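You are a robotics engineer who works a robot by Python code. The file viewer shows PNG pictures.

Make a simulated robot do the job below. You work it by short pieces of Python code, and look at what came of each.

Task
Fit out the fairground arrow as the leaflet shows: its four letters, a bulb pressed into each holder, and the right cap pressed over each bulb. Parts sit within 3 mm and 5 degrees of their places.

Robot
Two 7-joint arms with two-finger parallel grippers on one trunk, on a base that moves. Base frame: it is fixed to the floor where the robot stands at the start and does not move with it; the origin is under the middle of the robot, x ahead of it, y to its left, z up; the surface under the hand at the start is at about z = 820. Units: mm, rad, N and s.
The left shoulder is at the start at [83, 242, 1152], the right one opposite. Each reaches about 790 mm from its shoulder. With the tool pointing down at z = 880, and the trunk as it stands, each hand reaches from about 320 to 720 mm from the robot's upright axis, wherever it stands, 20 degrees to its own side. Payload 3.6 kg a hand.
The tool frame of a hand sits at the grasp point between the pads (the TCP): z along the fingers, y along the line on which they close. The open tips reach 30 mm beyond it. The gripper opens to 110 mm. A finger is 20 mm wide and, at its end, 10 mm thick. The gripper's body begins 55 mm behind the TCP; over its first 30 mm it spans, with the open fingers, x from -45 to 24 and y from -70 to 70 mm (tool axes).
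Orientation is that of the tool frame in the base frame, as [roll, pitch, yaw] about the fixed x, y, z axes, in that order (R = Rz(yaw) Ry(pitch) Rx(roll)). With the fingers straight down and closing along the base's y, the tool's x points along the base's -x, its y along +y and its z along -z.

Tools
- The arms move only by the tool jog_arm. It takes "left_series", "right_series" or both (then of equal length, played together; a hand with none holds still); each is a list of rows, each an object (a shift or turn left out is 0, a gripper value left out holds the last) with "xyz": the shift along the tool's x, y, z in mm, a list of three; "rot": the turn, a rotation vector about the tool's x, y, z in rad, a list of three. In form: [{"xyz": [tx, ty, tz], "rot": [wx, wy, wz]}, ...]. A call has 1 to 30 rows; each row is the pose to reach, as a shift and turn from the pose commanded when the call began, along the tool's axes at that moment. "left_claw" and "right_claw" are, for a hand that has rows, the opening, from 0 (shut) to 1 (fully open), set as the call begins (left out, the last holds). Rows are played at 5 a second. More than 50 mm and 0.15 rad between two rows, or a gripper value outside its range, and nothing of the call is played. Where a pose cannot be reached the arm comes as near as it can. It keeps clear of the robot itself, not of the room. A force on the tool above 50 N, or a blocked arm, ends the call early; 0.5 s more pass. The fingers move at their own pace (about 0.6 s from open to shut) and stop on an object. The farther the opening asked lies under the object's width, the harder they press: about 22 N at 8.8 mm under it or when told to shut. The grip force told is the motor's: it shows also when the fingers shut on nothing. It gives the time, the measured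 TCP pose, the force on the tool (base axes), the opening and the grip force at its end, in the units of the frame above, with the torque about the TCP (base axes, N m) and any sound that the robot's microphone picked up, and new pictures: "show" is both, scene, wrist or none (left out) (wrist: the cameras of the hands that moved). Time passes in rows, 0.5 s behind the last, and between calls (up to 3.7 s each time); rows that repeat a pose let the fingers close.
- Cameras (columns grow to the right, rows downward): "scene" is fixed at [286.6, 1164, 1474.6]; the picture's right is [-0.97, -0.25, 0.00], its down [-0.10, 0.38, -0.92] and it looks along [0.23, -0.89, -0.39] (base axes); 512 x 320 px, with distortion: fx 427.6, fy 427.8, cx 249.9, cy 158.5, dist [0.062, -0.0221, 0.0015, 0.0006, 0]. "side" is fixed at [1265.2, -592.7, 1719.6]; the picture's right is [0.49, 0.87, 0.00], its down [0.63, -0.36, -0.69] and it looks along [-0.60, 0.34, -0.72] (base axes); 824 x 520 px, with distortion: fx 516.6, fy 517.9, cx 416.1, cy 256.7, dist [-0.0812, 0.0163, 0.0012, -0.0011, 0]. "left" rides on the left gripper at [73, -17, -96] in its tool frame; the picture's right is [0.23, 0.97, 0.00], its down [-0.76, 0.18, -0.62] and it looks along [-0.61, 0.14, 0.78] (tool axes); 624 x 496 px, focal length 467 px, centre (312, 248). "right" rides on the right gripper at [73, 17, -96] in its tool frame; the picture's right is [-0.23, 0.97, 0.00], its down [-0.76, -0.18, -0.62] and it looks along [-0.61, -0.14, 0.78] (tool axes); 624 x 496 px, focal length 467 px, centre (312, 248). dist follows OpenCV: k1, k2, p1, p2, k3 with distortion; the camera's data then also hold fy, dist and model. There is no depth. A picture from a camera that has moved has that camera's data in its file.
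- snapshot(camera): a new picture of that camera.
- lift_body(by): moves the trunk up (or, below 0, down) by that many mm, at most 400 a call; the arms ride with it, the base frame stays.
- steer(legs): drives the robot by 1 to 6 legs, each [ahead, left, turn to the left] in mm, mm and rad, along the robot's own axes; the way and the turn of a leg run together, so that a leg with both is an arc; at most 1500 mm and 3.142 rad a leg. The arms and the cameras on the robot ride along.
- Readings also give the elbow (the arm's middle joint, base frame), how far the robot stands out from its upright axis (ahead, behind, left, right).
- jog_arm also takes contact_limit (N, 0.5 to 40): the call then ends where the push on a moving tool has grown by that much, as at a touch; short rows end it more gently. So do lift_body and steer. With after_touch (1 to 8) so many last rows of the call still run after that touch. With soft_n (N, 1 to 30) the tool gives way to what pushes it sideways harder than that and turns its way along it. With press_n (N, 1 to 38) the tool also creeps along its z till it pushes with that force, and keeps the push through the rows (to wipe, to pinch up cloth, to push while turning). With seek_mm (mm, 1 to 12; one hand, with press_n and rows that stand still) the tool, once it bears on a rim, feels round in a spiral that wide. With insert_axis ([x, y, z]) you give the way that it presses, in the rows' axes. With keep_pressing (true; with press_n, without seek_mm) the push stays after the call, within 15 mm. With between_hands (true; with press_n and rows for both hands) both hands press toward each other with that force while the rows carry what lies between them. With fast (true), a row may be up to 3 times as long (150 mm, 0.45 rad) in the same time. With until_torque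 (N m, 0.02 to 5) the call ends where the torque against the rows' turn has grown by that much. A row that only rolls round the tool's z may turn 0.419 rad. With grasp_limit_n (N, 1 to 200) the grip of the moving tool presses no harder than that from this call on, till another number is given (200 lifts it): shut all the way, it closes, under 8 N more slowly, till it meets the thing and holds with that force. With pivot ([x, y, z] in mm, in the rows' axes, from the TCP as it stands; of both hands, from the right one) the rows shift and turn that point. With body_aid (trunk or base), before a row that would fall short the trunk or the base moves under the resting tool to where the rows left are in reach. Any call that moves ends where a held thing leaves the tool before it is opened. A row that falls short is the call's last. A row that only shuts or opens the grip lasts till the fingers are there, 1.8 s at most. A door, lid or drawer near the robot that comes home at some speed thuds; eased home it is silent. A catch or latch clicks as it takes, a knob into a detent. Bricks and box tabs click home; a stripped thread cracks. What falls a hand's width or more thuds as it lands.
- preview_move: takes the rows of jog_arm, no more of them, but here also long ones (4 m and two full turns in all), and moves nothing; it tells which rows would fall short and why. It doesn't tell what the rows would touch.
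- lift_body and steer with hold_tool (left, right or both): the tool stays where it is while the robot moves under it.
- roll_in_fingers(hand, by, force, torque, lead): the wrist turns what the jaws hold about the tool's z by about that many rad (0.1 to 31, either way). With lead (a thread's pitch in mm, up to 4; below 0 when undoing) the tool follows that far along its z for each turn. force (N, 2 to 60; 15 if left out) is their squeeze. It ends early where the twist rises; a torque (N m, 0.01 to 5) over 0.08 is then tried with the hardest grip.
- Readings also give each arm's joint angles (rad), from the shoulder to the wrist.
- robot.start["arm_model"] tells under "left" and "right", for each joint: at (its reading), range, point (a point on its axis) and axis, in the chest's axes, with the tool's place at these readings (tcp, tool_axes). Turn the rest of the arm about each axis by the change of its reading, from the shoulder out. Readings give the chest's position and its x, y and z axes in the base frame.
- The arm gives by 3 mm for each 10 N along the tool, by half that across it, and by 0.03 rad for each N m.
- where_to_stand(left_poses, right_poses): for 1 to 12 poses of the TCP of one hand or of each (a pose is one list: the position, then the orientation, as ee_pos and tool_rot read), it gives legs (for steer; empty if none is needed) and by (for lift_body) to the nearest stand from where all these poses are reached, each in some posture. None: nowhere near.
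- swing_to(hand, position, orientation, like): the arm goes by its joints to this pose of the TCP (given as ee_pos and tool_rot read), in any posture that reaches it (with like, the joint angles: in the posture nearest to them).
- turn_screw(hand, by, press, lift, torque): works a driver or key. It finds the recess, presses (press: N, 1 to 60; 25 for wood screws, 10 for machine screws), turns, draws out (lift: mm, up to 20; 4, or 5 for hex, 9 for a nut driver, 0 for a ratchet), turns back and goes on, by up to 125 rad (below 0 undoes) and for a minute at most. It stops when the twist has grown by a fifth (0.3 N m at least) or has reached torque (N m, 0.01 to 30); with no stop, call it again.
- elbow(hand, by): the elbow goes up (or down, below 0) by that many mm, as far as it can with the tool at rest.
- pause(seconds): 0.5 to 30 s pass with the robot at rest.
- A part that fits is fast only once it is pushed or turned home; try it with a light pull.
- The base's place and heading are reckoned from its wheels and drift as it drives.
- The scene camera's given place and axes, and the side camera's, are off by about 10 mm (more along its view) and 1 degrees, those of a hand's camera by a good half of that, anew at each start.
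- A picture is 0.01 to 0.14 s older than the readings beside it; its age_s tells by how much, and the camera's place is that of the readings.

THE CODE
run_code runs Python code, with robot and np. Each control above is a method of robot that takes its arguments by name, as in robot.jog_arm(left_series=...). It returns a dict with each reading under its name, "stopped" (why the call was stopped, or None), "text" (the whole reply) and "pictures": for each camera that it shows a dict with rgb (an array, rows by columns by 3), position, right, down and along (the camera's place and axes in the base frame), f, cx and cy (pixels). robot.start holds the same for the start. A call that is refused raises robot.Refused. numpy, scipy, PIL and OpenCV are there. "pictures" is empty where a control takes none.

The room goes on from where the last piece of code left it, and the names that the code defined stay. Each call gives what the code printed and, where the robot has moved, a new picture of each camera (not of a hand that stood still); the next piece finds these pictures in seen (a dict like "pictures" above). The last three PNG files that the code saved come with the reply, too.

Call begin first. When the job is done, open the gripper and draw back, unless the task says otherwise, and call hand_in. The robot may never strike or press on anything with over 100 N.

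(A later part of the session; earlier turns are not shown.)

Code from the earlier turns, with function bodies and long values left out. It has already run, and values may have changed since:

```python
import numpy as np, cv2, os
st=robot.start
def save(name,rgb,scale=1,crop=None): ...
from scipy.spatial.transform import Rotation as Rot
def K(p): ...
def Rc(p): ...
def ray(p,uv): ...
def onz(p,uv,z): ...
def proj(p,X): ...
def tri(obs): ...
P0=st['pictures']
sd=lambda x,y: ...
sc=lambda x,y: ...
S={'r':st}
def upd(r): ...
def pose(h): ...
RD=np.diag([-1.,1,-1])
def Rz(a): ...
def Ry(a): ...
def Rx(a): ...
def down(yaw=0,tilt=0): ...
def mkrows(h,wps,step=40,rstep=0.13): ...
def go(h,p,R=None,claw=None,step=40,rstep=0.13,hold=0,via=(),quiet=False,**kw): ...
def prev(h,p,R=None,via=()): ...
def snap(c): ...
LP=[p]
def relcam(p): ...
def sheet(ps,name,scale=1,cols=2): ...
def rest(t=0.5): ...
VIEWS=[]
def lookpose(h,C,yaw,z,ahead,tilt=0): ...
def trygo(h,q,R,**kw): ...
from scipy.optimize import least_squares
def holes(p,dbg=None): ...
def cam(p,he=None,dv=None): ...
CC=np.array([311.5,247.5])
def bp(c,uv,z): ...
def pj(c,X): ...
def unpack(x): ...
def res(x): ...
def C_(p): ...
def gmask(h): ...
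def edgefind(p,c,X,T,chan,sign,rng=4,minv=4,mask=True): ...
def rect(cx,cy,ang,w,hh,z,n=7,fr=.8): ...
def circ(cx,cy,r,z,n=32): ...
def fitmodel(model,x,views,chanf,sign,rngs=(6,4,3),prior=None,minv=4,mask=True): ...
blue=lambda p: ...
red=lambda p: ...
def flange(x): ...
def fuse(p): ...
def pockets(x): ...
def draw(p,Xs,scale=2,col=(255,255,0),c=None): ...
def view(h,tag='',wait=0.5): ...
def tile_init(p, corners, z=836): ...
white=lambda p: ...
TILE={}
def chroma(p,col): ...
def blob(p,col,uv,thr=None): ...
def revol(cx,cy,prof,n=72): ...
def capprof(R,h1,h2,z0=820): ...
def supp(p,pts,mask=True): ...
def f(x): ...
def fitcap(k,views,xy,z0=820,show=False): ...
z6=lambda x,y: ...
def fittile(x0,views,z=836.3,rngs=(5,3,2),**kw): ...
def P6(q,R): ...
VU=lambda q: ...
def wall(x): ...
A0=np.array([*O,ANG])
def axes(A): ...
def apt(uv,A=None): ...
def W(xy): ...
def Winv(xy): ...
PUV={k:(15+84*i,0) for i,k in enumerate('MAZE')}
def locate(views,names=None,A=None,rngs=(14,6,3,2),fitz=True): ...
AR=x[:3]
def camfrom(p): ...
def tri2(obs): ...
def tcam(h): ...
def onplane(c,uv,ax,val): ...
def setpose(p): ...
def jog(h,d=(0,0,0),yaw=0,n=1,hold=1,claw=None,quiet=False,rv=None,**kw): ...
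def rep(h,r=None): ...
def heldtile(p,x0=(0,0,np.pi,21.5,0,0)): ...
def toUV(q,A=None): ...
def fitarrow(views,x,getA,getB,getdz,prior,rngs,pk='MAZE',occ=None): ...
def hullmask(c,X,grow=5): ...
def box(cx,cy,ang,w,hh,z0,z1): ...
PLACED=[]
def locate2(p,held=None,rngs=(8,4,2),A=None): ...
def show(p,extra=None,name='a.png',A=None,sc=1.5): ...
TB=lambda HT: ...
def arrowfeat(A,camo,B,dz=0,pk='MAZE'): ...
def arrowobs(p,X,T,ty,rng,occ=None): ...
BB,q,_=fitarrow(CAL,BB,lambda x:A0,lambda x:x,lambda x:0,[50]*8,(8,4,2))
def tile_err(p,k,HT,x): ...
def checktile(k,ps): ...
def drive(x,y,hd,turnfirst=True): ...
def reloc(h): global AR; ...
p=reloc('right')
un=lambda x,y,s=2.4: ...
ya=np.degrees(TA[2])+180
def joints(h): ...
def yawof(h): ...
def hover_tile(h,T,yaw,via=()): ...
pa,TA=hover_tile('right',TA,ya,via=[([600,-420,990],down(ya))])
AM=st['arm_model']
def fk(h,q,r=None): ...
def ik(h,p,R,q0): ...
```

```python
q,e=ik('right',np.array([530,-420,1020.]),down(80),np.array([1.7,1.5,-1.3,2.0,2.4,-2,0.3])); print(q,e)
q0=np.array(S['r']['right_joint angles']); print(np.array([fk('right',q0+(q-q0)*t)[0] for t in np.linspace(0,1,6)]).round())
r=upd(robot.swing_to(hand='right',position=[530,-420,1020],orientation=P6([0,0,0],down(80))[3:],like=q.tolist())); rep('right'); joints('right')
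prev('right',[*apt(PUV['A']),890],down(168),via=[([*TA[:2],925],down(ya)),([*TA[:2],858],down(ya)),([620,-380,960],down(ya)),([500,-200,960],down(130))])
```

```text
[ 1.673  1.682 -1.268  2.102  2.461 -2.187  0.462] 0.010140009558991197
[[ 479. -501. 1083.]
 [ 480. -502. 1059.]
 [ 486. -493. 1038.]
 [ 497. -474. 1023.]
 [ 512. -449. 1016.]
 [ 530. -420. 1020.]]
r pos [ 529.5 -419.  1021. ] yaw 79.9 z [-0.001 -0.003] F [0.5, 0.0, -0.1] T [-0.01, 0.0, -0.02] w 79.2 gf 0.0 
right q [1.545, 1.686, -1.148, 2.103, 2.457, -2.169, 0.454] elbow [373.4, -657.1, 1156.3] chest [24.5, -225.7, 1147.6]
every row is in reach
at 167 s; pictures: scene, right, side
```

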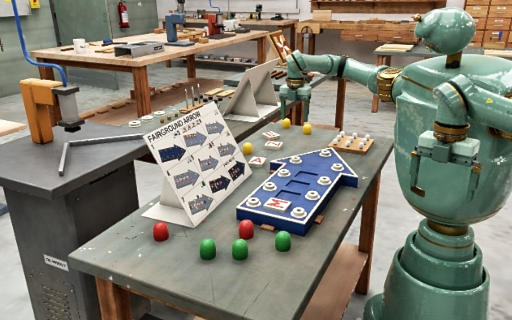

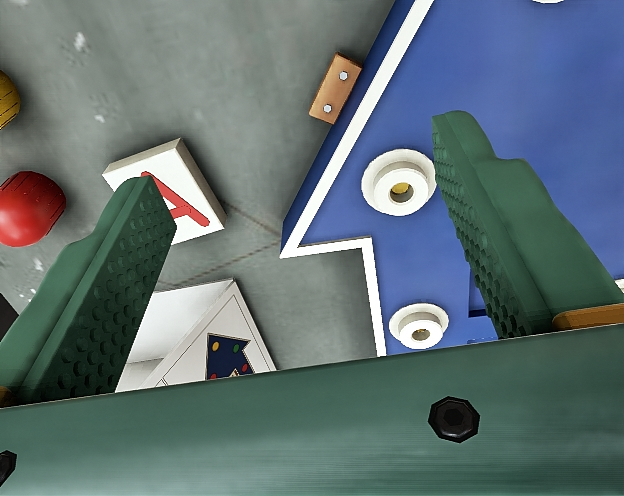

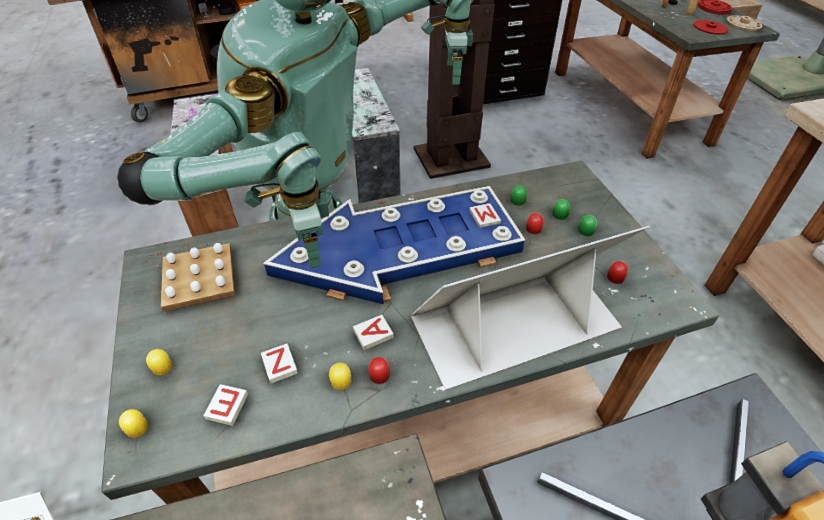

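```python
def vertfix(p,yaw=None):
    "rotation vector (base axes) that makes the tool vertical, with that yaw"
    R=p['R']; y=np.degrees(np.arctan2(-R[0,1],R[1,1])) if yaw is None else yaw
    return Rot.from_matrix(down(y)@R.T).as_rotvec()
def grab_tile(h,p,T):
    y0=np.degrees(np.arctan2(-p['R'][0,1],p['R'][1,1])); yaw=y0+(np.degrees(T[2])-y0+90)%180-90
    jog(h,np.r_[T[:2],857.5]-p['tcp'],rv=vertfix(p,yaw),n=4,hold=2,claw=0.66,contact_limit=5)
    if S['r']['stopped']: return None
    jog(h,claw=0,hold=6,grasp_limit_n=20)
    jog(h,(0,0,15),n=3,quiet=True)
    p=view(h); rep(h); x,qq,q,m=heldtile(p); print('held',x,np.degrees(x[[2,4,5]]),qq); save('a.png',draw(q,m(x)[0],1.5)); return x
pa,TA=hover_tile('right',TA,ya,via=[([610,-385,960],down(ya))])
HT=grab_tile('right',pa,TA)
```

```text
r pos [ 661.8 -356.5  885.1] yaw 87.9 z [ 0.002 -0.001] F [0.0, -0.1, -0.6] T [0.01, -0.02, -0.01] w 79.2 gf 0.0 
tile [ 662.029 -356.59    -1.614] -92.46602756845694 (44, 0.23) tcp [ 662.629 -356.998  884.843]
r pos [ 662.3 -356.6  857. ] yaw 87.9 z [ 0.002 -0.001] F [-0.5, -0.08, -0.22] T [-0.01, 0.01, -0.03] w 73.0 gf 0.1 
r pos [ 662.6 -356.3  857.2] yaw 87.5 z [-0.003  0.001] F [0.21, -0.13, 0.48] T [0.05, -0.05, -0.01] w 54.9 gf 22.5 
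r pos [ 663.2 -355.4  871.9] yaw 87.5 z [-0.003  0.   ] F [-0.21, -0.19, -0.14] T [0.02, 0.05, 0.02] w 54.9 gf 21.9 
held [ -0.522  -0.005   0.003 -21.089   0.002  -0.001] [ 0.163  0.116 -0.06 ] (52, 0.09)
at 175 s; pictures: scene, right, side, a.png
```

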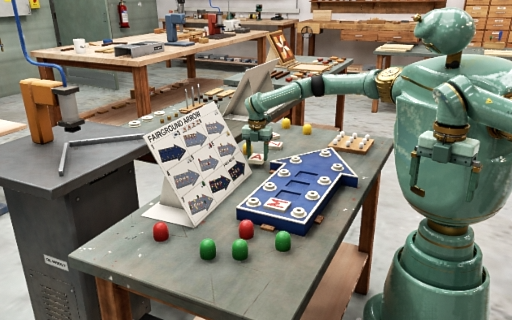

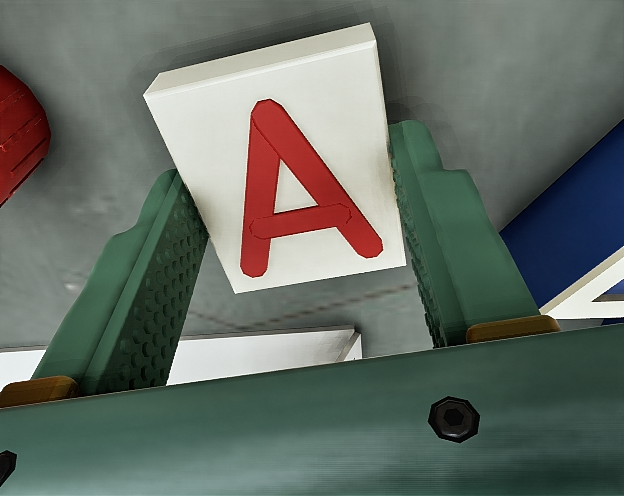

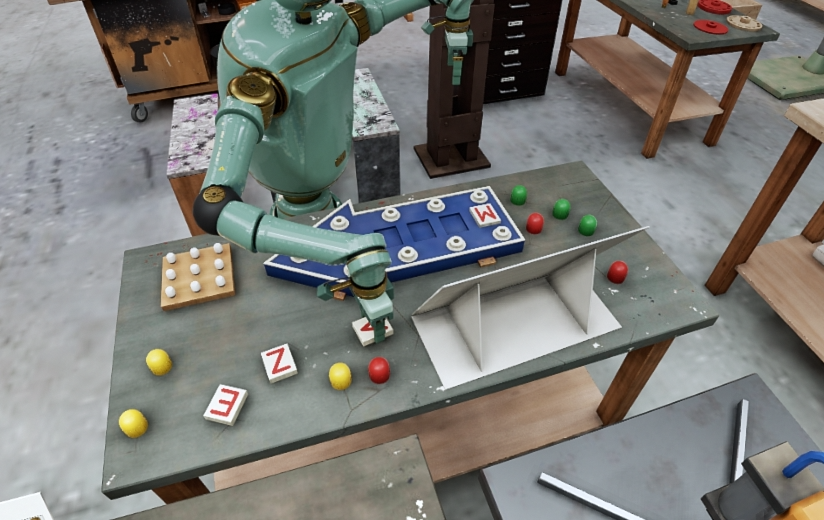

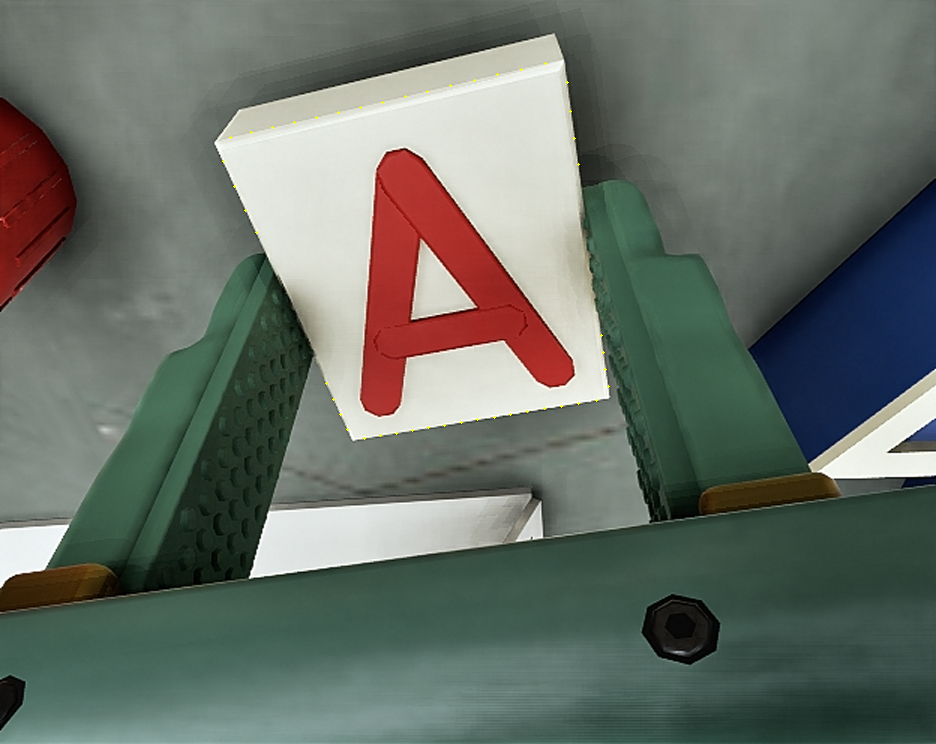

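```python
def align_tile(h,k,HT,tol=.35):
    for i in range(6):
        p=view(h); x,q=locate2(p,TB(HT)); d,da,hz=tile_err(p,k,HT,x); print(q,'err',d.round(2),round(da,2),'height',round(hz,2))
        if np.linalg.norm(d)<tol and abs(da)<.3 and hz<4.5: break
        g=1 if i==0 else .7
        jog(h,[*(d*g),(3-hz) if hz>4.5 else 0],da*g,n=3 if hz>10 else 1,hold=2,quiet=True)
    show(p,A=x); return p,x,hz
def seat_tile(h,k,HT,hz):
    jog(h,[0,0,-hz-9.5],n=12,hold=0,contact_limit=5)
    p=view(h); x,q=locate2(p,TB(HT)); d,da,hz=tile_err(p,k,HT,x); print('after',d,da,hz,heldtile(p)[0])
    if hz<-5.5:
        jog(h,[0,0,0.3],claw=0.6,hold=3,quiet=True); jog(h,[0,0,65],n=3,quiet=True); PLACED.append(k); p=view(h); checktile(k,[p])
go('right',[*apt(PUV['A']),925],down(np.degrees(AR[2])+180),via=[([660,-358,930],down(ya)),([600,-360,960],down(ya)),([500,-200,960],down(130)),([*apt(PUV['A']),950],down(np.degrees(AR[2])+180))])
p,x,hz=align_tile('right','A',HT); joints('right')
```

```text
r pos [487.3 -41.6 924.3] yaw 167.5 z [0.002 0.002] F [-0.2, 0.3, -0.7] T [-0.01, 0.06, -0.02] w 54.9 gf 22.2 
(46, 0.11) err [0.99 0.48] -0.2 height 28.53
(33, 0.11) err [-0.62  0.45] -0.15 height 3.82
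(34, 0.11) err [-0.36 -0.08] -0.17 height 3.45
(34, 0.11) err [ 0.33 -0.25] 0.33 height 3.62
(33, 0.1) err [-0.23  0.33] -0.23 height 3.93
(44, 0.2) err [ 1.48 -0.67] -0.06 height 2.01
right q [1.41, 0.473, -1.243, 1.52, 1.983, -2.122, -0.555] elbow [474.3, -330.1, 1056.8] chest [23.1, -225.0, 1149.6]
at 187 s; pictures: scene, right, side, a.png
```

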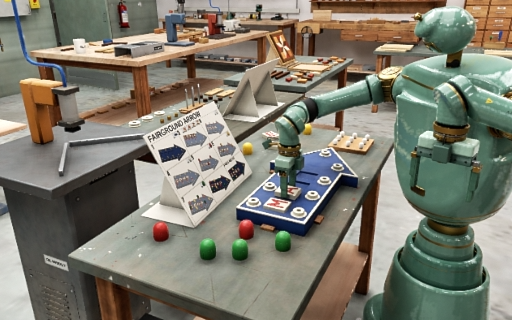

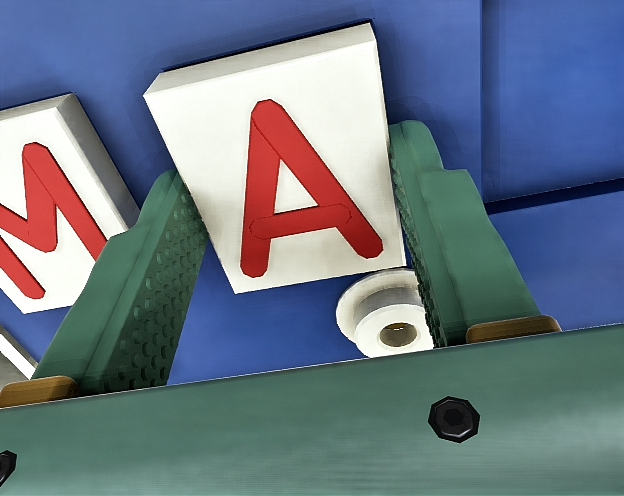

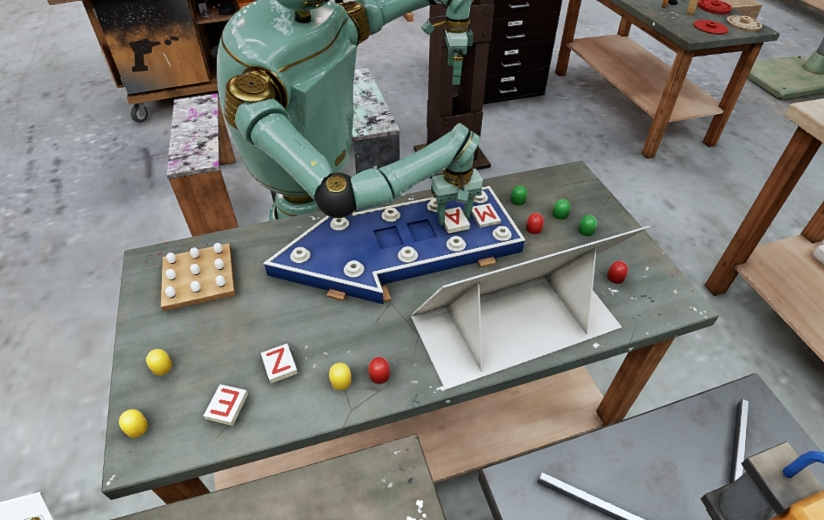

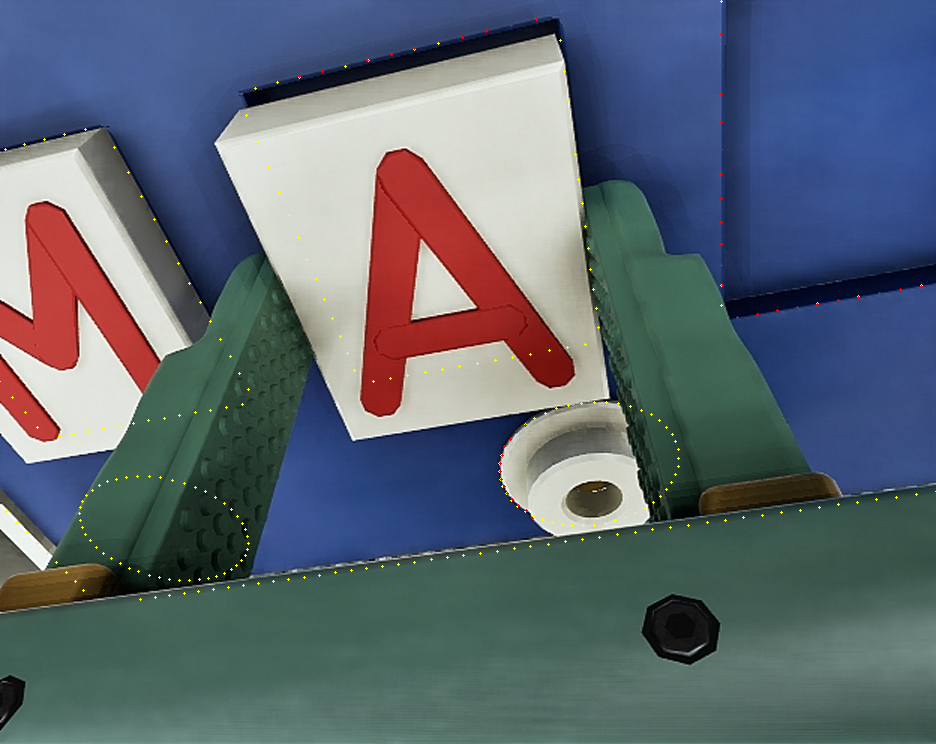

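```python
def align_tile(h,k,HT,tol=.5):
    for i in range(7):
        p=view(h); x,q=locate2(p,TB(HT)); d,da,hz=tile_err(p,k,HT,x); print(q,'err',d.round(2),round(da,2),'height',round(hz,2),p['tcp'].round(1))
        if (np.linalg.norm(d)<tol and abs(da)<.35 and hz<4.5) or i==6: break
        g=1 if hz>4.5 else .6
        jog(h,[*(d*g),(3-hz) if hz>4.5 else 0],da*g,n=3 if hz>10 else 1,hold=2,quiet=True)
    show(p,A=x); return p,x,hz,np.linalg.norm(d)
p,x,hz,e=align_tile('right','A',HT)
if e<.6: seat_tile('right','A',HT,hz)
```

```text
(34, 0.08) err [-1.  -0.4] 0.34 height 3.41 [489.2 -42.  900.1]
(33, 0.11) err [-0.63  0.47] -0.16 height 3.72 [487.7 -43.1 899. ]
(33, 0.13) err [-0.64  0.48] -0.15 height 3.72 [487.7 -43.1 899.1]
(34, 0.12) err [-0.3   0.03] 0.32 height 4.42 [488.1 -42.1 900.6]
r pos [488.2 -42.5 897.2] yaw 167.1 z [-0.    -0.005] F [0.1, -1.4, -0.7] T [-0.03, 0.0, 0.07] w 54.9 gf 21.9 STOP stopped in row 7 (right hand): the force on the tool changed by as much as was asked; the commanded pose now lies on the row's line, as far along as t
after [-0.141 -0.269] 0.2503699763727759 -0.2756650513523482 [ -0.435   0.02    0.002 -21.066  -0.001  -0.002]
at 194 s; pictures: scene, right, side, a.png
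```

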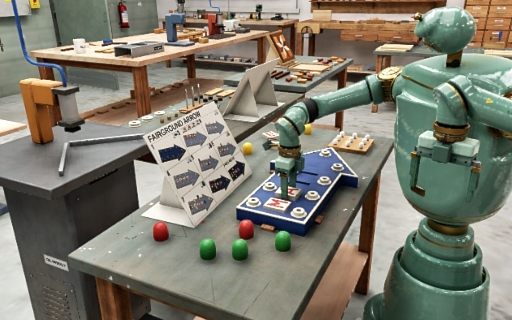

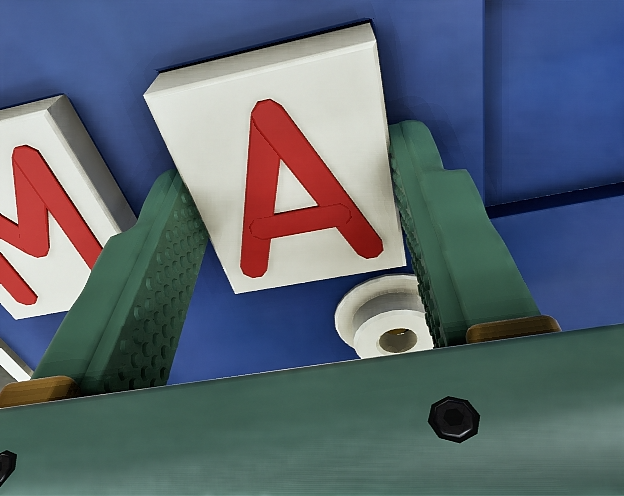

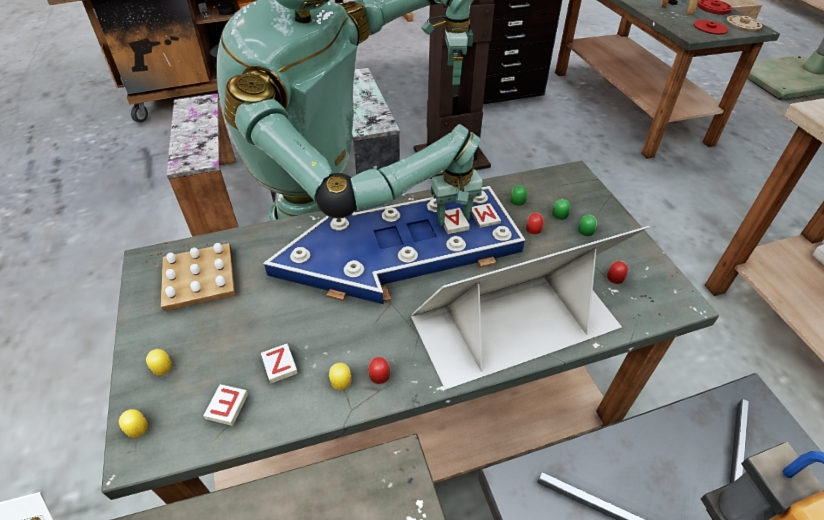

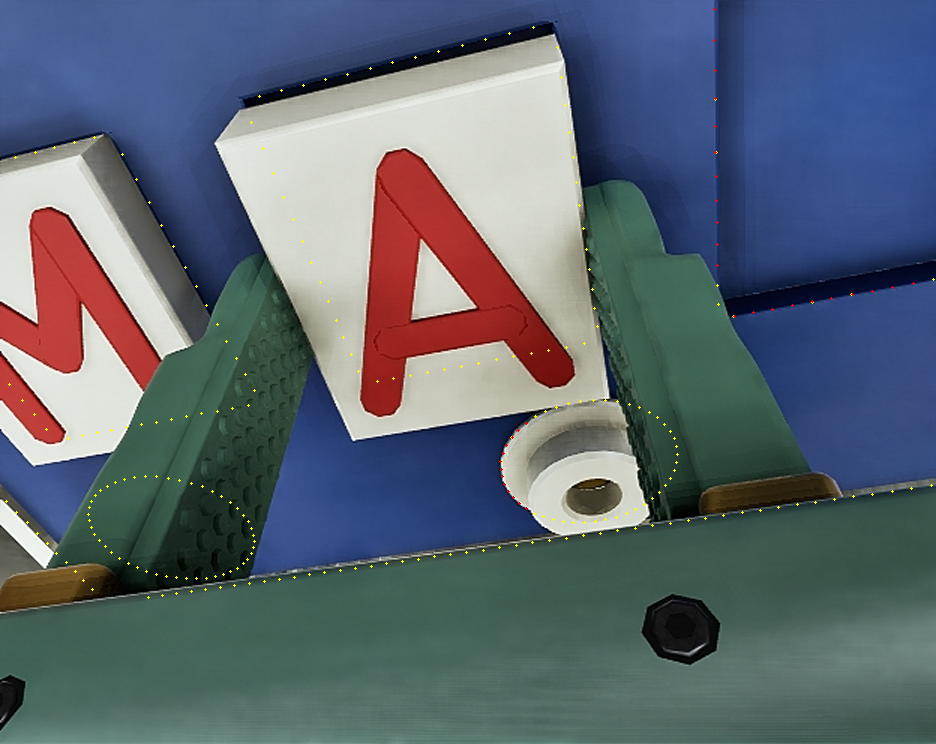

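```python
p=VIEWS[-1]
def locate2(p,held=None,rngs=(8,4,2),A=None,grow=0):
    c=C_(p); occ=np.zeros((496,624),np.uint8); A=AR if A is None else A
    if held is not None: occ|=hullmask(c,p['tcp']+held@(p['R']@RD.T).T,grow)
    for k in PLACED:
        bx=box(*apt(PUV[k],A),A[2],58,70,860,870.5)
        if (((bx-c[0])@c[1][:,2])>20).all(): occ|=hullmask(c,bx,3)
    x,q,ob=fitarrow([p],[*A,0],lambda x:x[:3],lambda x:BB,lambda x:x[3],[3,3,.004,.6],rngs,[k for k in 'MAZE' if k not in PLACED],occ)
    p['edges']=ob[0][2] if ob else None
    return x,q
for p in VIEWS[-6:]:
    x,q=locate2(p,TB(HT)); print(x,q,tile_err(p,'A',HT,x))
im=show(p,A=x,name=None,sc=4,extra=p['tcp']+TB(HT)@(p['R']@RD.T).T); save('a.png',im[20:520,520:1640]); save('b.png',p['rgb'],4,(130,5,410,130))
```

```text
[509.865  54.013  -0.219  -1.047] (48, 0.06) (array([ 0.657, -0.739]), np.float64(-0.14065896790721258), np.float64(3.098925580661671))
[510.188  54.085  -0.218  -0.061] (36, 0.09) (array([-0.983, -0.388]), np.float64(0.35461775451987304), np.float64(3.3542236604446316))
[509.232  53.92   -0.216  -0.783] (41, 0.26) (array([-0.133,  0.487]), np.float64(-0.0690744278140421), np.float64(3.0294409588976805))
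[509.012  53.889  -0.217  -1.257] (37, 0.16) (array([-0.519,  0.474]), np.float64(-0.1315865116886331), np.float64(3.5493198638877175))
[509.868  54.39   -0.219  -0.515] (47, 0.13) (array([-0.172,  0.025]), np.float64(0.3194935019064756), np.float64(4.297230967370183))
[509.678  54.171  -0.218   0.01 ] (42, 0.1) (array([-0.124, -0.261]), np.float64(0.263777677549424), np.float64(-0.32339677375307474))
at 194 s; pictures: a.png, b.png
```

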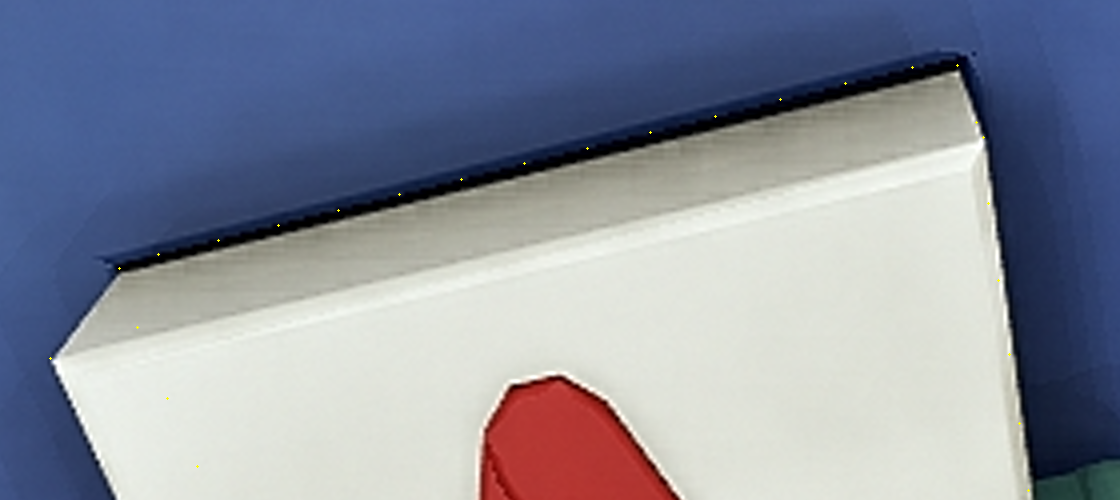

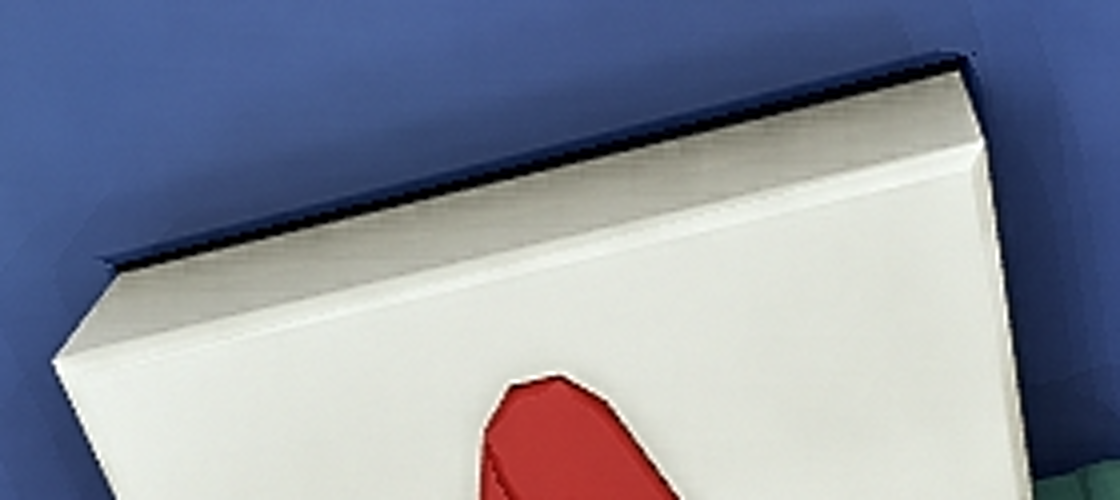

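```python
jog('right',[0,-.4,0],.25,hold=1)
def seat_tile(h,k,HT,hz,lim=7):
    jog(h,[0,0,-hz-10],n=14,hold=0,contact_limit=lim)
    p=view(h); x,q=locate2(p,TB(HT)); d,da,hz=tile_err(p,k,HT,x); print('after',d,da,hz,heldtile(p)[0],p['tcp'])
    if hz<-5.3:
        jog(h,[0,0,0.3],claw=0.6,hold=3,quiet=True); jog(h,[0,0,65],n=3,quiet=True); PLACED.append(k); p=view(h); checktile(k,[p])
seat_tile('right','A',HT,-.3)
```

```text
r pos [488.3 -42.8 897.3] yaw 167.5 z [-0.001 -0.001] F [0.1, -0.9, -1.6] T [0.0, 0.01, -0.03] w 54.9 gf 22.0 
r pos [487.8 -42.6 890.2] yaw 167.3 z [0.002 0.001] F [1.0, 0.2, 1.7] T [0.02, 0.02, -0.03] w 54.9 gf 21.8 STOP stopped in row 14 (right hand): the force on the tool changed by as much as was asked; the commanded pose now lies on the row's line, as far along as 
after [0.137 0.456] 0.025932203108104204 -5.887118283393306 [ -0.425  -0.01    0.002 -21.066  -0.     -0.002] [487.89  -42.438 889.897]
A offset uv [ 0.37 -0.56] turn 0.11 top over board 9.88 (93, 0.15) (38, 0.07)
at 201 s; pictures: scene, right, side
```

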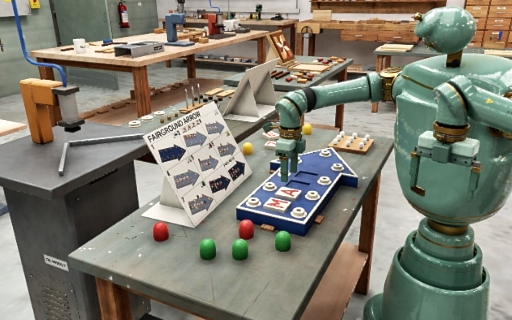

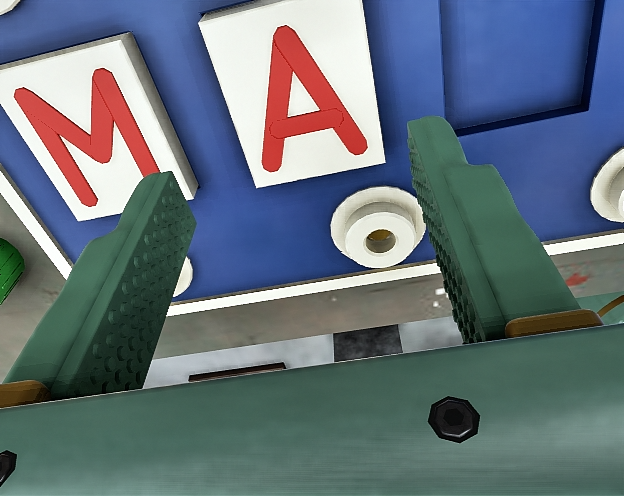

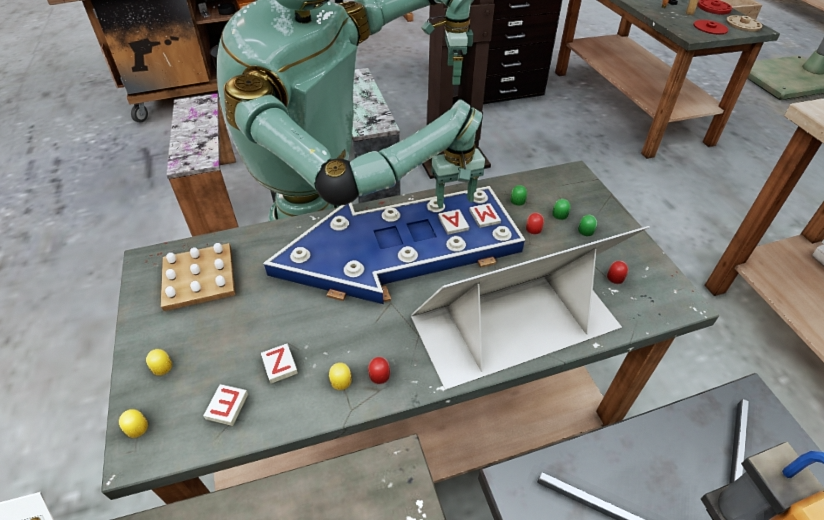

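```python
TZ=np.r_[W(TILE['Z']),TILE['Z'][2]+AR[2]-A0[2]]; yz=np.degrees(TZ[2])+180
via=[([480,-200,970],down(170)),([580,-480,970],down(yz))]
r=prev('right',[*TZ[:2],857],down(yz),via=via+[([*TZ[:2],925],down(yz))])
if 'every' in r['text']:
    pz,TZ=hover_tile('right',TZ,yz,via=via); joints('right')
    def rectify(p,T,z=836.3,s=8):
        g=np.mgrid[38:-38:-1/s,-32:32:1/s]; v=np.array([np.cos(T[2]),np.sin(T[2])]);u=np.array([v[1],-v[0]])
        X=np.c_[(T[:2]+g[0].reshape(-1,1)*v+g[1].reshape(-1,1)*u),np.full(g[0].size,z)]; uv=pj(C_(p),X).reshape(*g[0].shape,2).astype(np.float32)
        return cv2.remap(p['rgb'],uv[...,0],uv[...,1],cv2.INTER_CUBIC)
    im=rectify(pz,TZ); save('b.png',np.hstack([im,im[::-1,::-1]]))
```

```text
every row is in reach
r pos [ 638.2 -555.9  885.4] yaw 175.4 z [-0.001  0.002] F [0.5, -0.8, -1.4] T [-0.01, 0.0, 0.0] w 79.4 gf 0.1 
tile [ 635.447 -556.12    -0.087] -4.969867080567986 (44, 0.38) tcp [ 638.289 -556.039  885.175]
right q [1.197, 1.677, -1.312, 1.485, 2.101, -1.522, -2.157] elbow [378.1, -652.9, 1155.7] chest [23.0, -225.3, 1149.6]
at 207 s; pictures: scene, right, side, a.png, b.png
```

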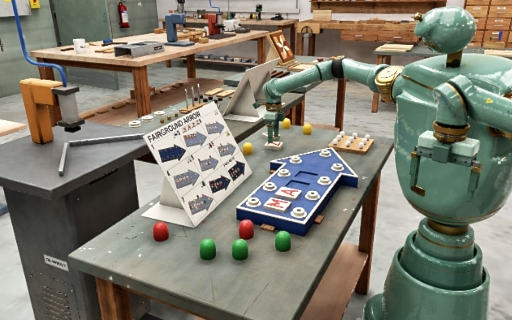

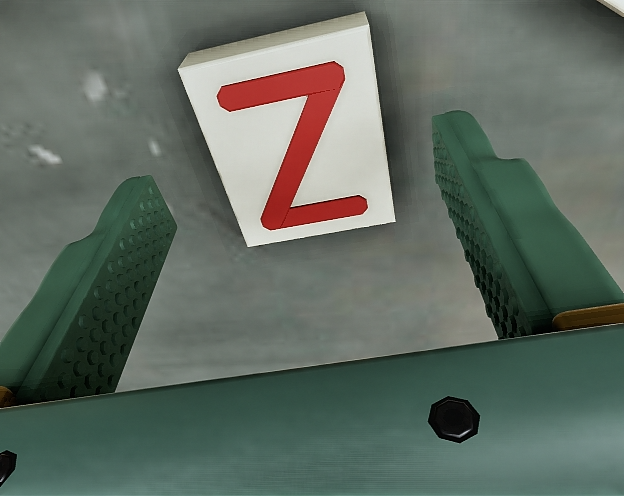

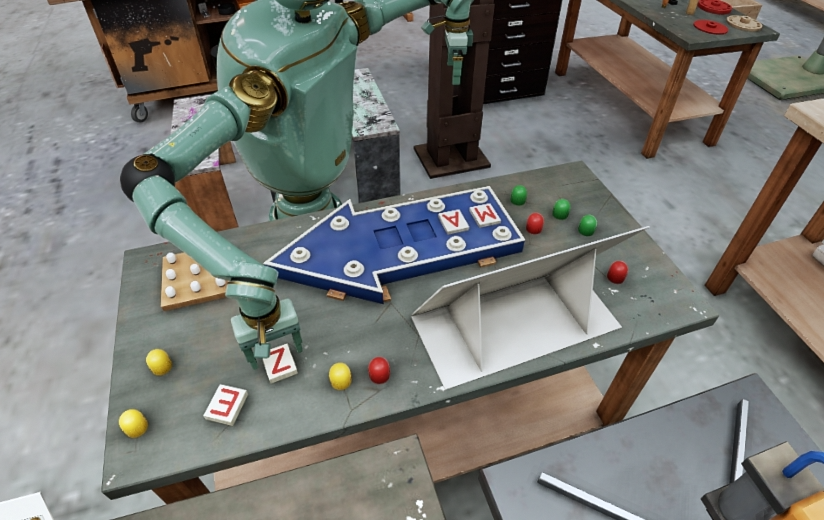

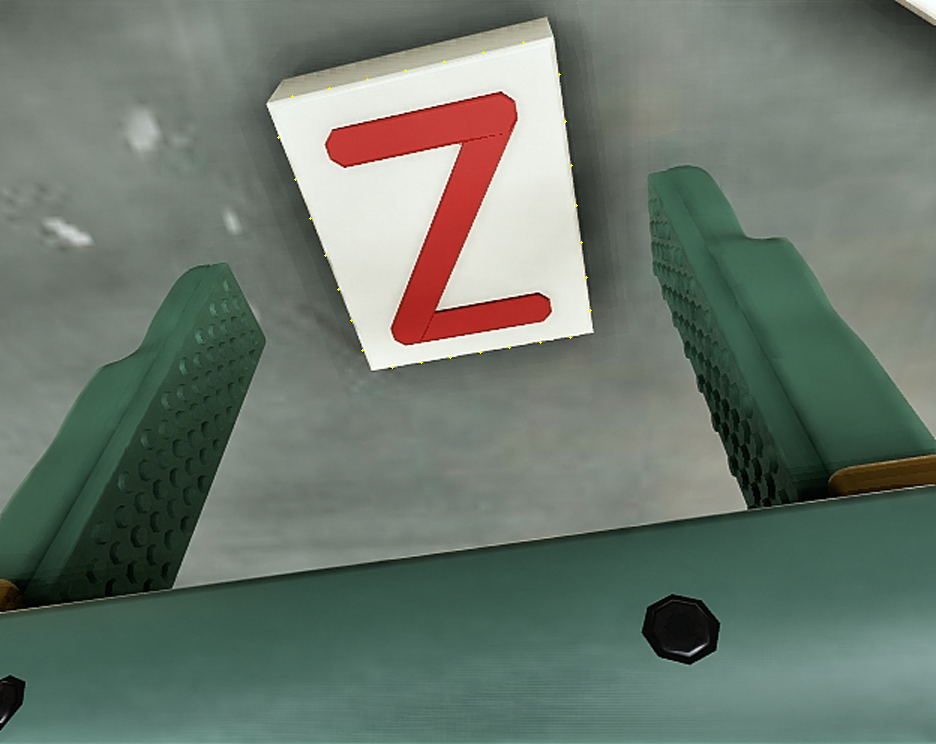

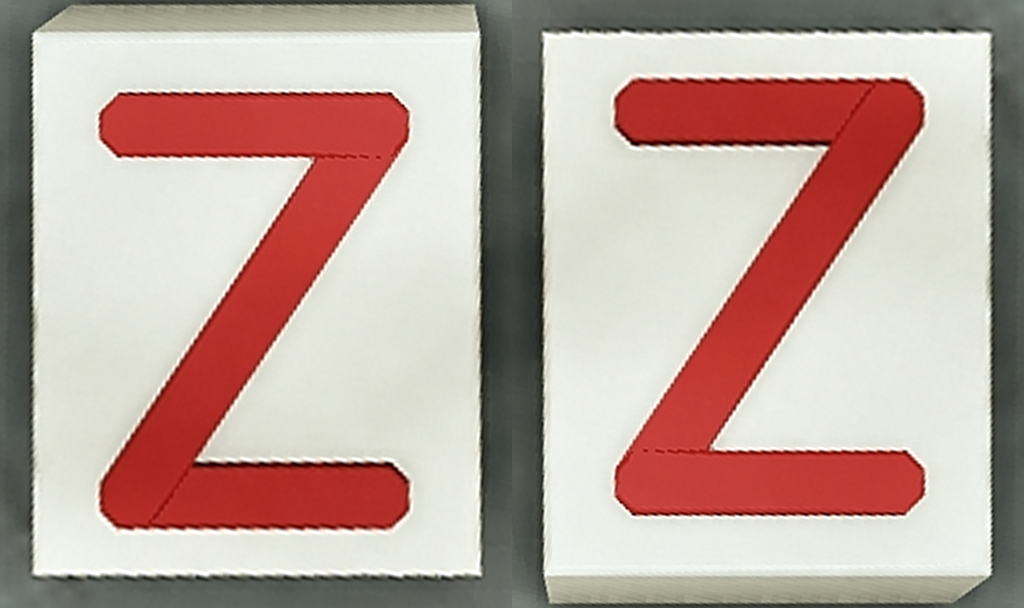

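```python
HT=grab_tile('right',pz,TZ)
yp=np.degrees(AR[2])+180
go('right',[*apt(PUV['Z']),925],down(yp),via=[([*TZ[:2],950],down(yz)),([500,-300,960],down(170)),([*apt(PUV['Z']),950],down(yp))])
p,x,hz,e=align_tile('right','Z',HT)
if e<.7: seat_tile('right','Z',HT,hz)
```

```text
r pos [ 635.4 -557.6  858.3] yaw 175.4 z [-0.001  0.002] F [0.2, 0.05, -0.14] T [-0.01, -0.02, 0.03] w 73.2 gf 0.0 
r pos [ 635.2 -557.6  858.7] yaw 175.4 z [-0.001  0.002] F [-0.35, -0.39, 1.06] T [0.0, 0.03, -0.03] w 54.9 gf 22.0 
r pos [ 635.8 -556.6  872.8] yaw 175.4 z [-0.003  0.002] F [-0.13, -0.15, -0.48] T [0.04, 0.05, 0.0] w 54.9 gf 22.2 
held [ -0.503   0.013  -0.004 -21.897   0.004  -0.001] [-0.211  0.218 -0.041] (52, 0.1)
r pos [ 470.  -123.3  924.3] yaw 167.4 z [ 0.005 -0.006] F [1.2, -0.6, 0.2] T [0.01, 0.01, 0.0] w 54.9 gf 22.4 
(91, 0.18) err [-2.15 -0.88] 0.28 height 26.06 [ 471.8 -122.6  921.9]
(62, 0.15) err [-0.51 -0.24] 0.34 height 3.17 [ 469.7 -124.3  900.3]
(69, 0.17) err [-0.02 -0.72] -0.14 height 3.09 [ 469.  -123.8  900.4]
(72, 0.13) err [0.25 0.2 ] -0.12 height 3.39 [ 468.9 -123.3  900.2]
r pos [ 470.2 -123.8  891.3] yaw 167.6 z [-0.    -0.001] F [-0.4, -1.8, 2.0] T [-0.01, 0.01, -0.03] w 54.9 gf 21.7 STOP stopped in row 14 (right hand): the force on the tool changed by as much as was asked; the commanded pose now lies on the row's line, as far along as 
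after [ 0.406 -0.338] 0.012897822190258949 -5.968408988118313 [ -0.422   0.028  -0.004 -21.902   0.003   0.   ] [ 470.291 -123.972  891.073]
Z offset uv [-0.44 -0.47] turn 0.05 top over board 10.06 (85, 0.12) (40, 0.09)
at 227 s; pictures: scene, right, side, a.png
```

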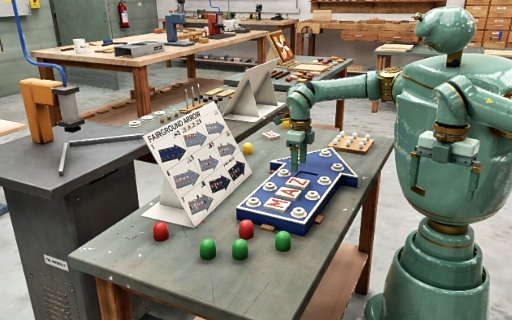

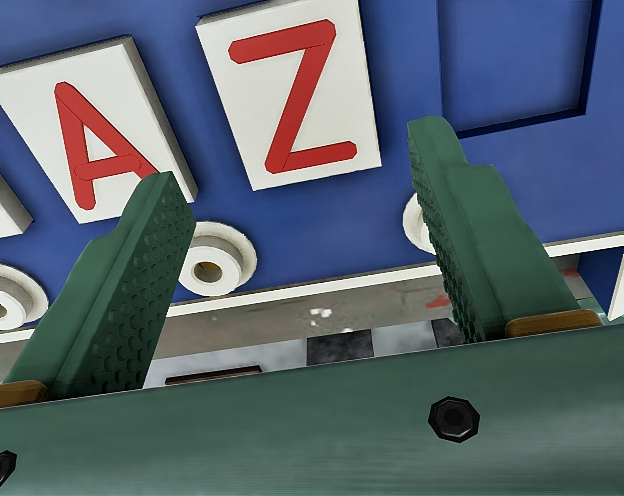

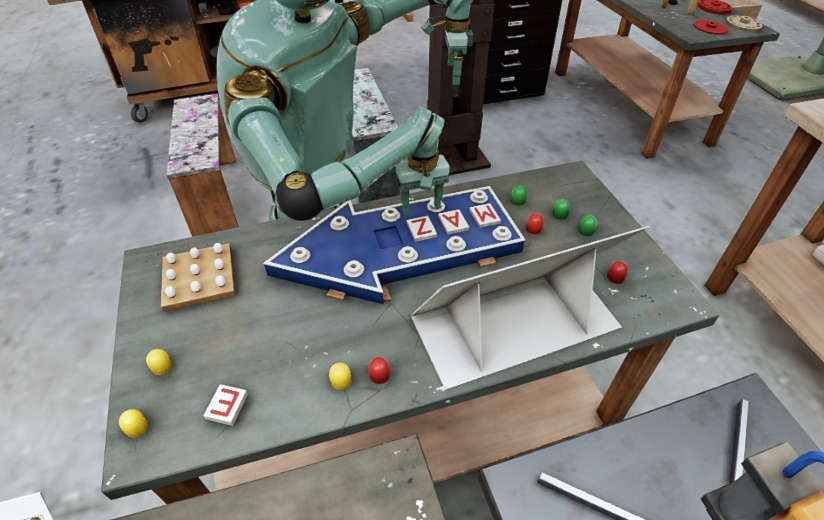

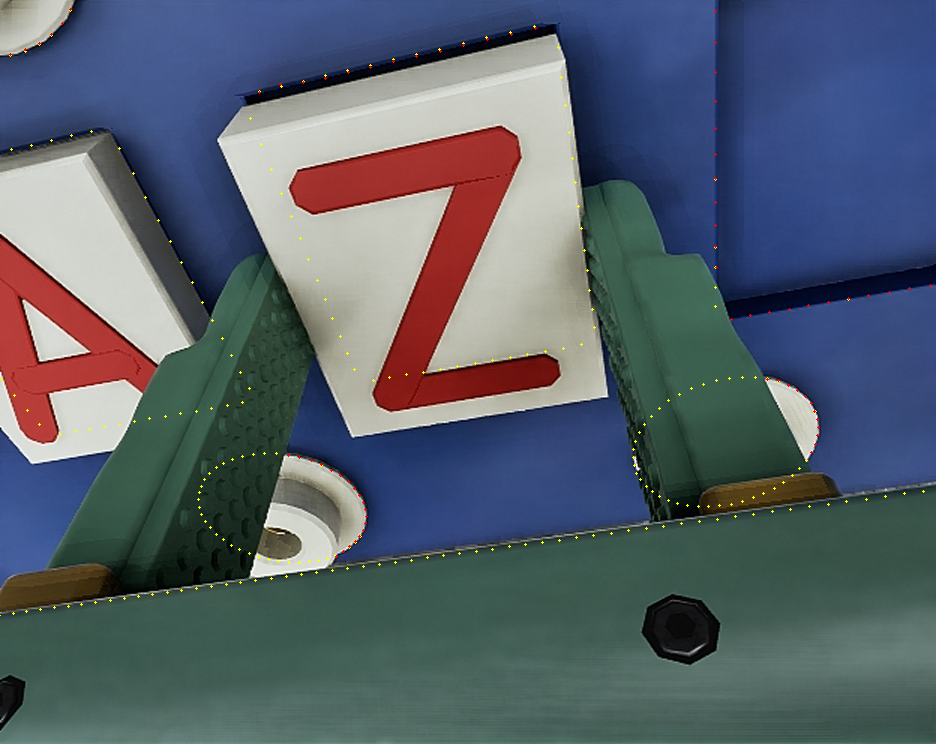

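```python
TE=np.r_[W(TILE['E']),TILE['E'][2]+AR[2]-A0[2]]; ye=np.degrees(TE[2])+180
via=[([480,-250,970],down(165)),([600,-560,970],down(ye))]
r=prev('right',[*TE[:2],857],down(ye),via=via+[([*TE[:2],925],down(ye))])
if 'every' in r['text']:
    pe,TE=hover_tile('right',TE,ye,via=via); joints('right')
```

```text
every row is in reach
r pos [ 676.2 -676.4  886.5] yaw 137.4 z [ 0.004 -0.   ] F [1.0, -0.7, -0.3] T [0.04, -0.02, -0.03] w 78.9 gf 0.0 
tile [ 678.769 -681.577   -0.746] -42.73275755833435 (30, 0.12) tcp [ 676.802 -675.991  886.097]
right q [1.297, 1.585, -1.429, 0.922, 2.236, -1.576, -1.963] elbow [391.3, -640.5, 1140.5] chest [22.8, -226.0, 1152.2]
at 233 s; pictures: scene, right, side, a.png
```

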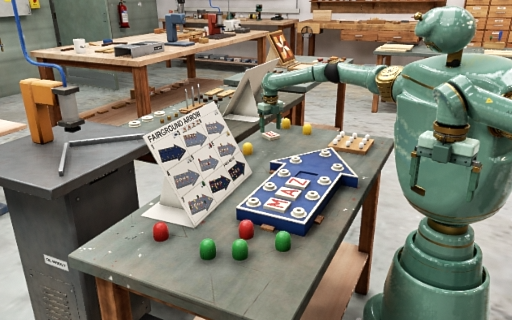

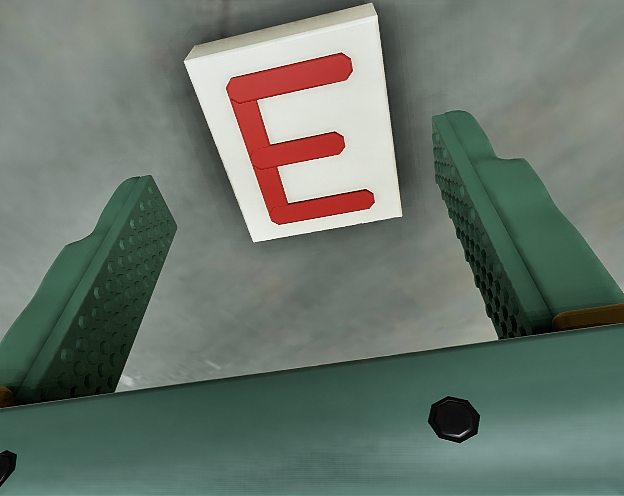

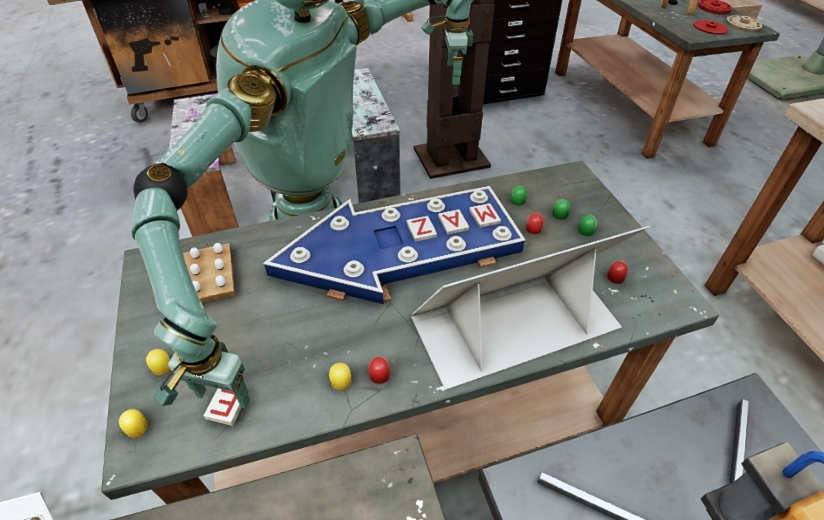

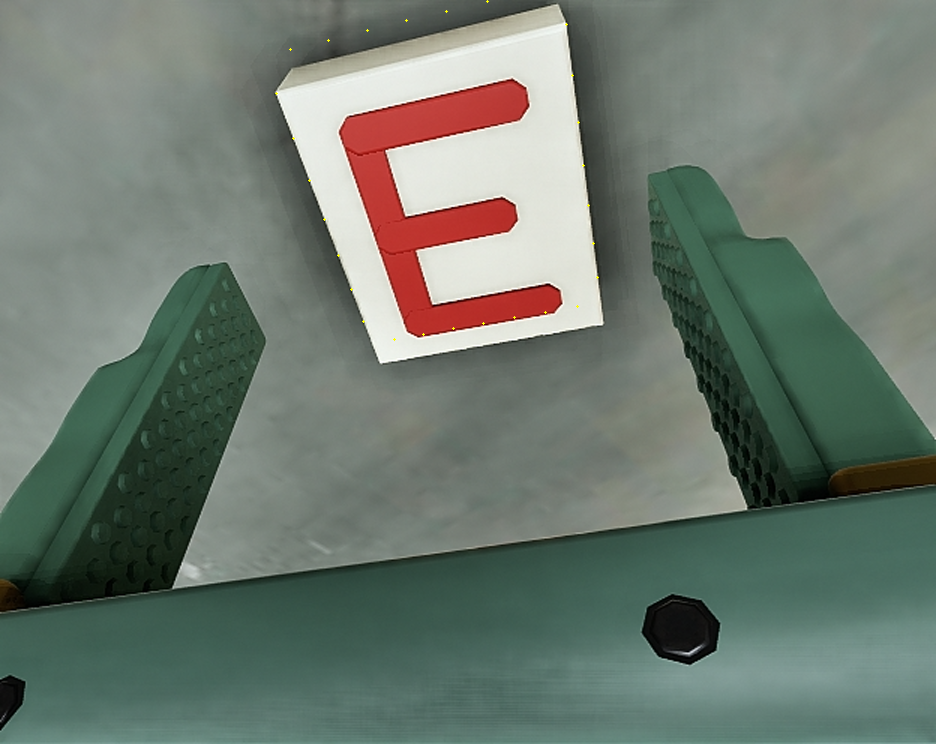

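```python
x0=tile_init(pe,[(184,61),(377,15),(402,216),(253,242)]); TE,q=fittile(x0,[pe],rngs=(4,2),mask=False); print(x0,TE,q)
if q[0]>=40:
    HT=grab_tile('right',pe,TE)
    go('right',[*apt(PUV['E']),925],down(yp),via=[([*TE[:2],950],down(ye)),([520,-400,960],down(155)),([*apt(PUV['E']),950],down(yp))])
    p,x,hz,e=align_tile('right','E',HT)
    if e<.7: seat_tile('right','E',HT,hz)
```

```text
[np.float64(673.7900635194226), np.float64(-677.0116119488932), np.float64(-0.7474385226857515), np.float64(56.22457471584476), np.float64(68.25323535074955), 836] [ 674.002 -677.193   -0.746] (44, 0.12)
r pos [ 672.9 -678.1  856.7] yaw 137.4 z [ 0.004 -0.   ] F [0.45, 0.26, -0.02] T [-0.03, 0.03, -0.01] w 73.0 gf 0.0 
r pos [ 672.9 -678.1  856.9] yaw 137.4 z [ 0.004 -0.   ] F [-0.3, -0.2, 1.01] T [0.03, 0.0, 0.0] w 54.8 gf 22.1 
r pos [ 673.  -679.   871.5] yaw 137.4 z [ 0.003 -0.002] F [0.18, 0.18, -0.66] T [0.02, 0.0, 0.0] w 54.8 gf 22.0 
held [  1.164   0.005  -0.001 -20.829   0.002  -0.004] [-0.079  0.124 -0.243] (52, 0.11)
r pos [ 453.6 -206.8  927.8] yaw 167.2 z [0.001 0.004] F [-0.5, -0.9, -0.1] T [-0.01, 0.01, -0.02] w 54.8 gf 22.0 
(64, 0.28) err [-1.15  0.14] 0.16 height 31.9 [ 454.  -207.2  927.4]
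(64, 0.22) err [ 0.9 -0. ] 0.08 height 2.62 [ 452.  -206.7  898.5]
(63, 0.22) err [ 0.21 -0.53] 0.13 height 2.35 [ 452.6 -206.4  899.4]
(62, 0.22) err [-0.12 -0.57] 0.12 height 2.65 [ 453.1 -205.9  898.5]
(57, 0.19) err [-0.53 -0.93] -0.44 height 3.13 [ 453.8 -205.3  899.1]
(63, 0.22) err [-0.08 -0.37] -0.0 height 2.98 [ 452.6 -207.7  898.3]
r pos [ 452.4 -205.7  890.4] yaw 167.5 z [0.002 0.001] F [-0.2, -0.6, 2.3] T [-0.04, -0.12, -0.03] w 54.8 gf 22.5 STOP stopped in row 14 (right hand): the force on the tool changed by as much as was asked; the commanded pose now lies on the row's line, as far along as 
after [0.118 0.191] 0.047317904741651984 -6.306997634004233 [ -1.601  -0.079  -0.004 -19.578  -0.002  -0.058] [ 453.271 -207.729  889.967]
E offset uv [0.32 0.11] turn -0.07 top over board 10.05 (79, 0.15) (41, 0.08)
at 256 s; pictures: scene, right, side, a.png
```

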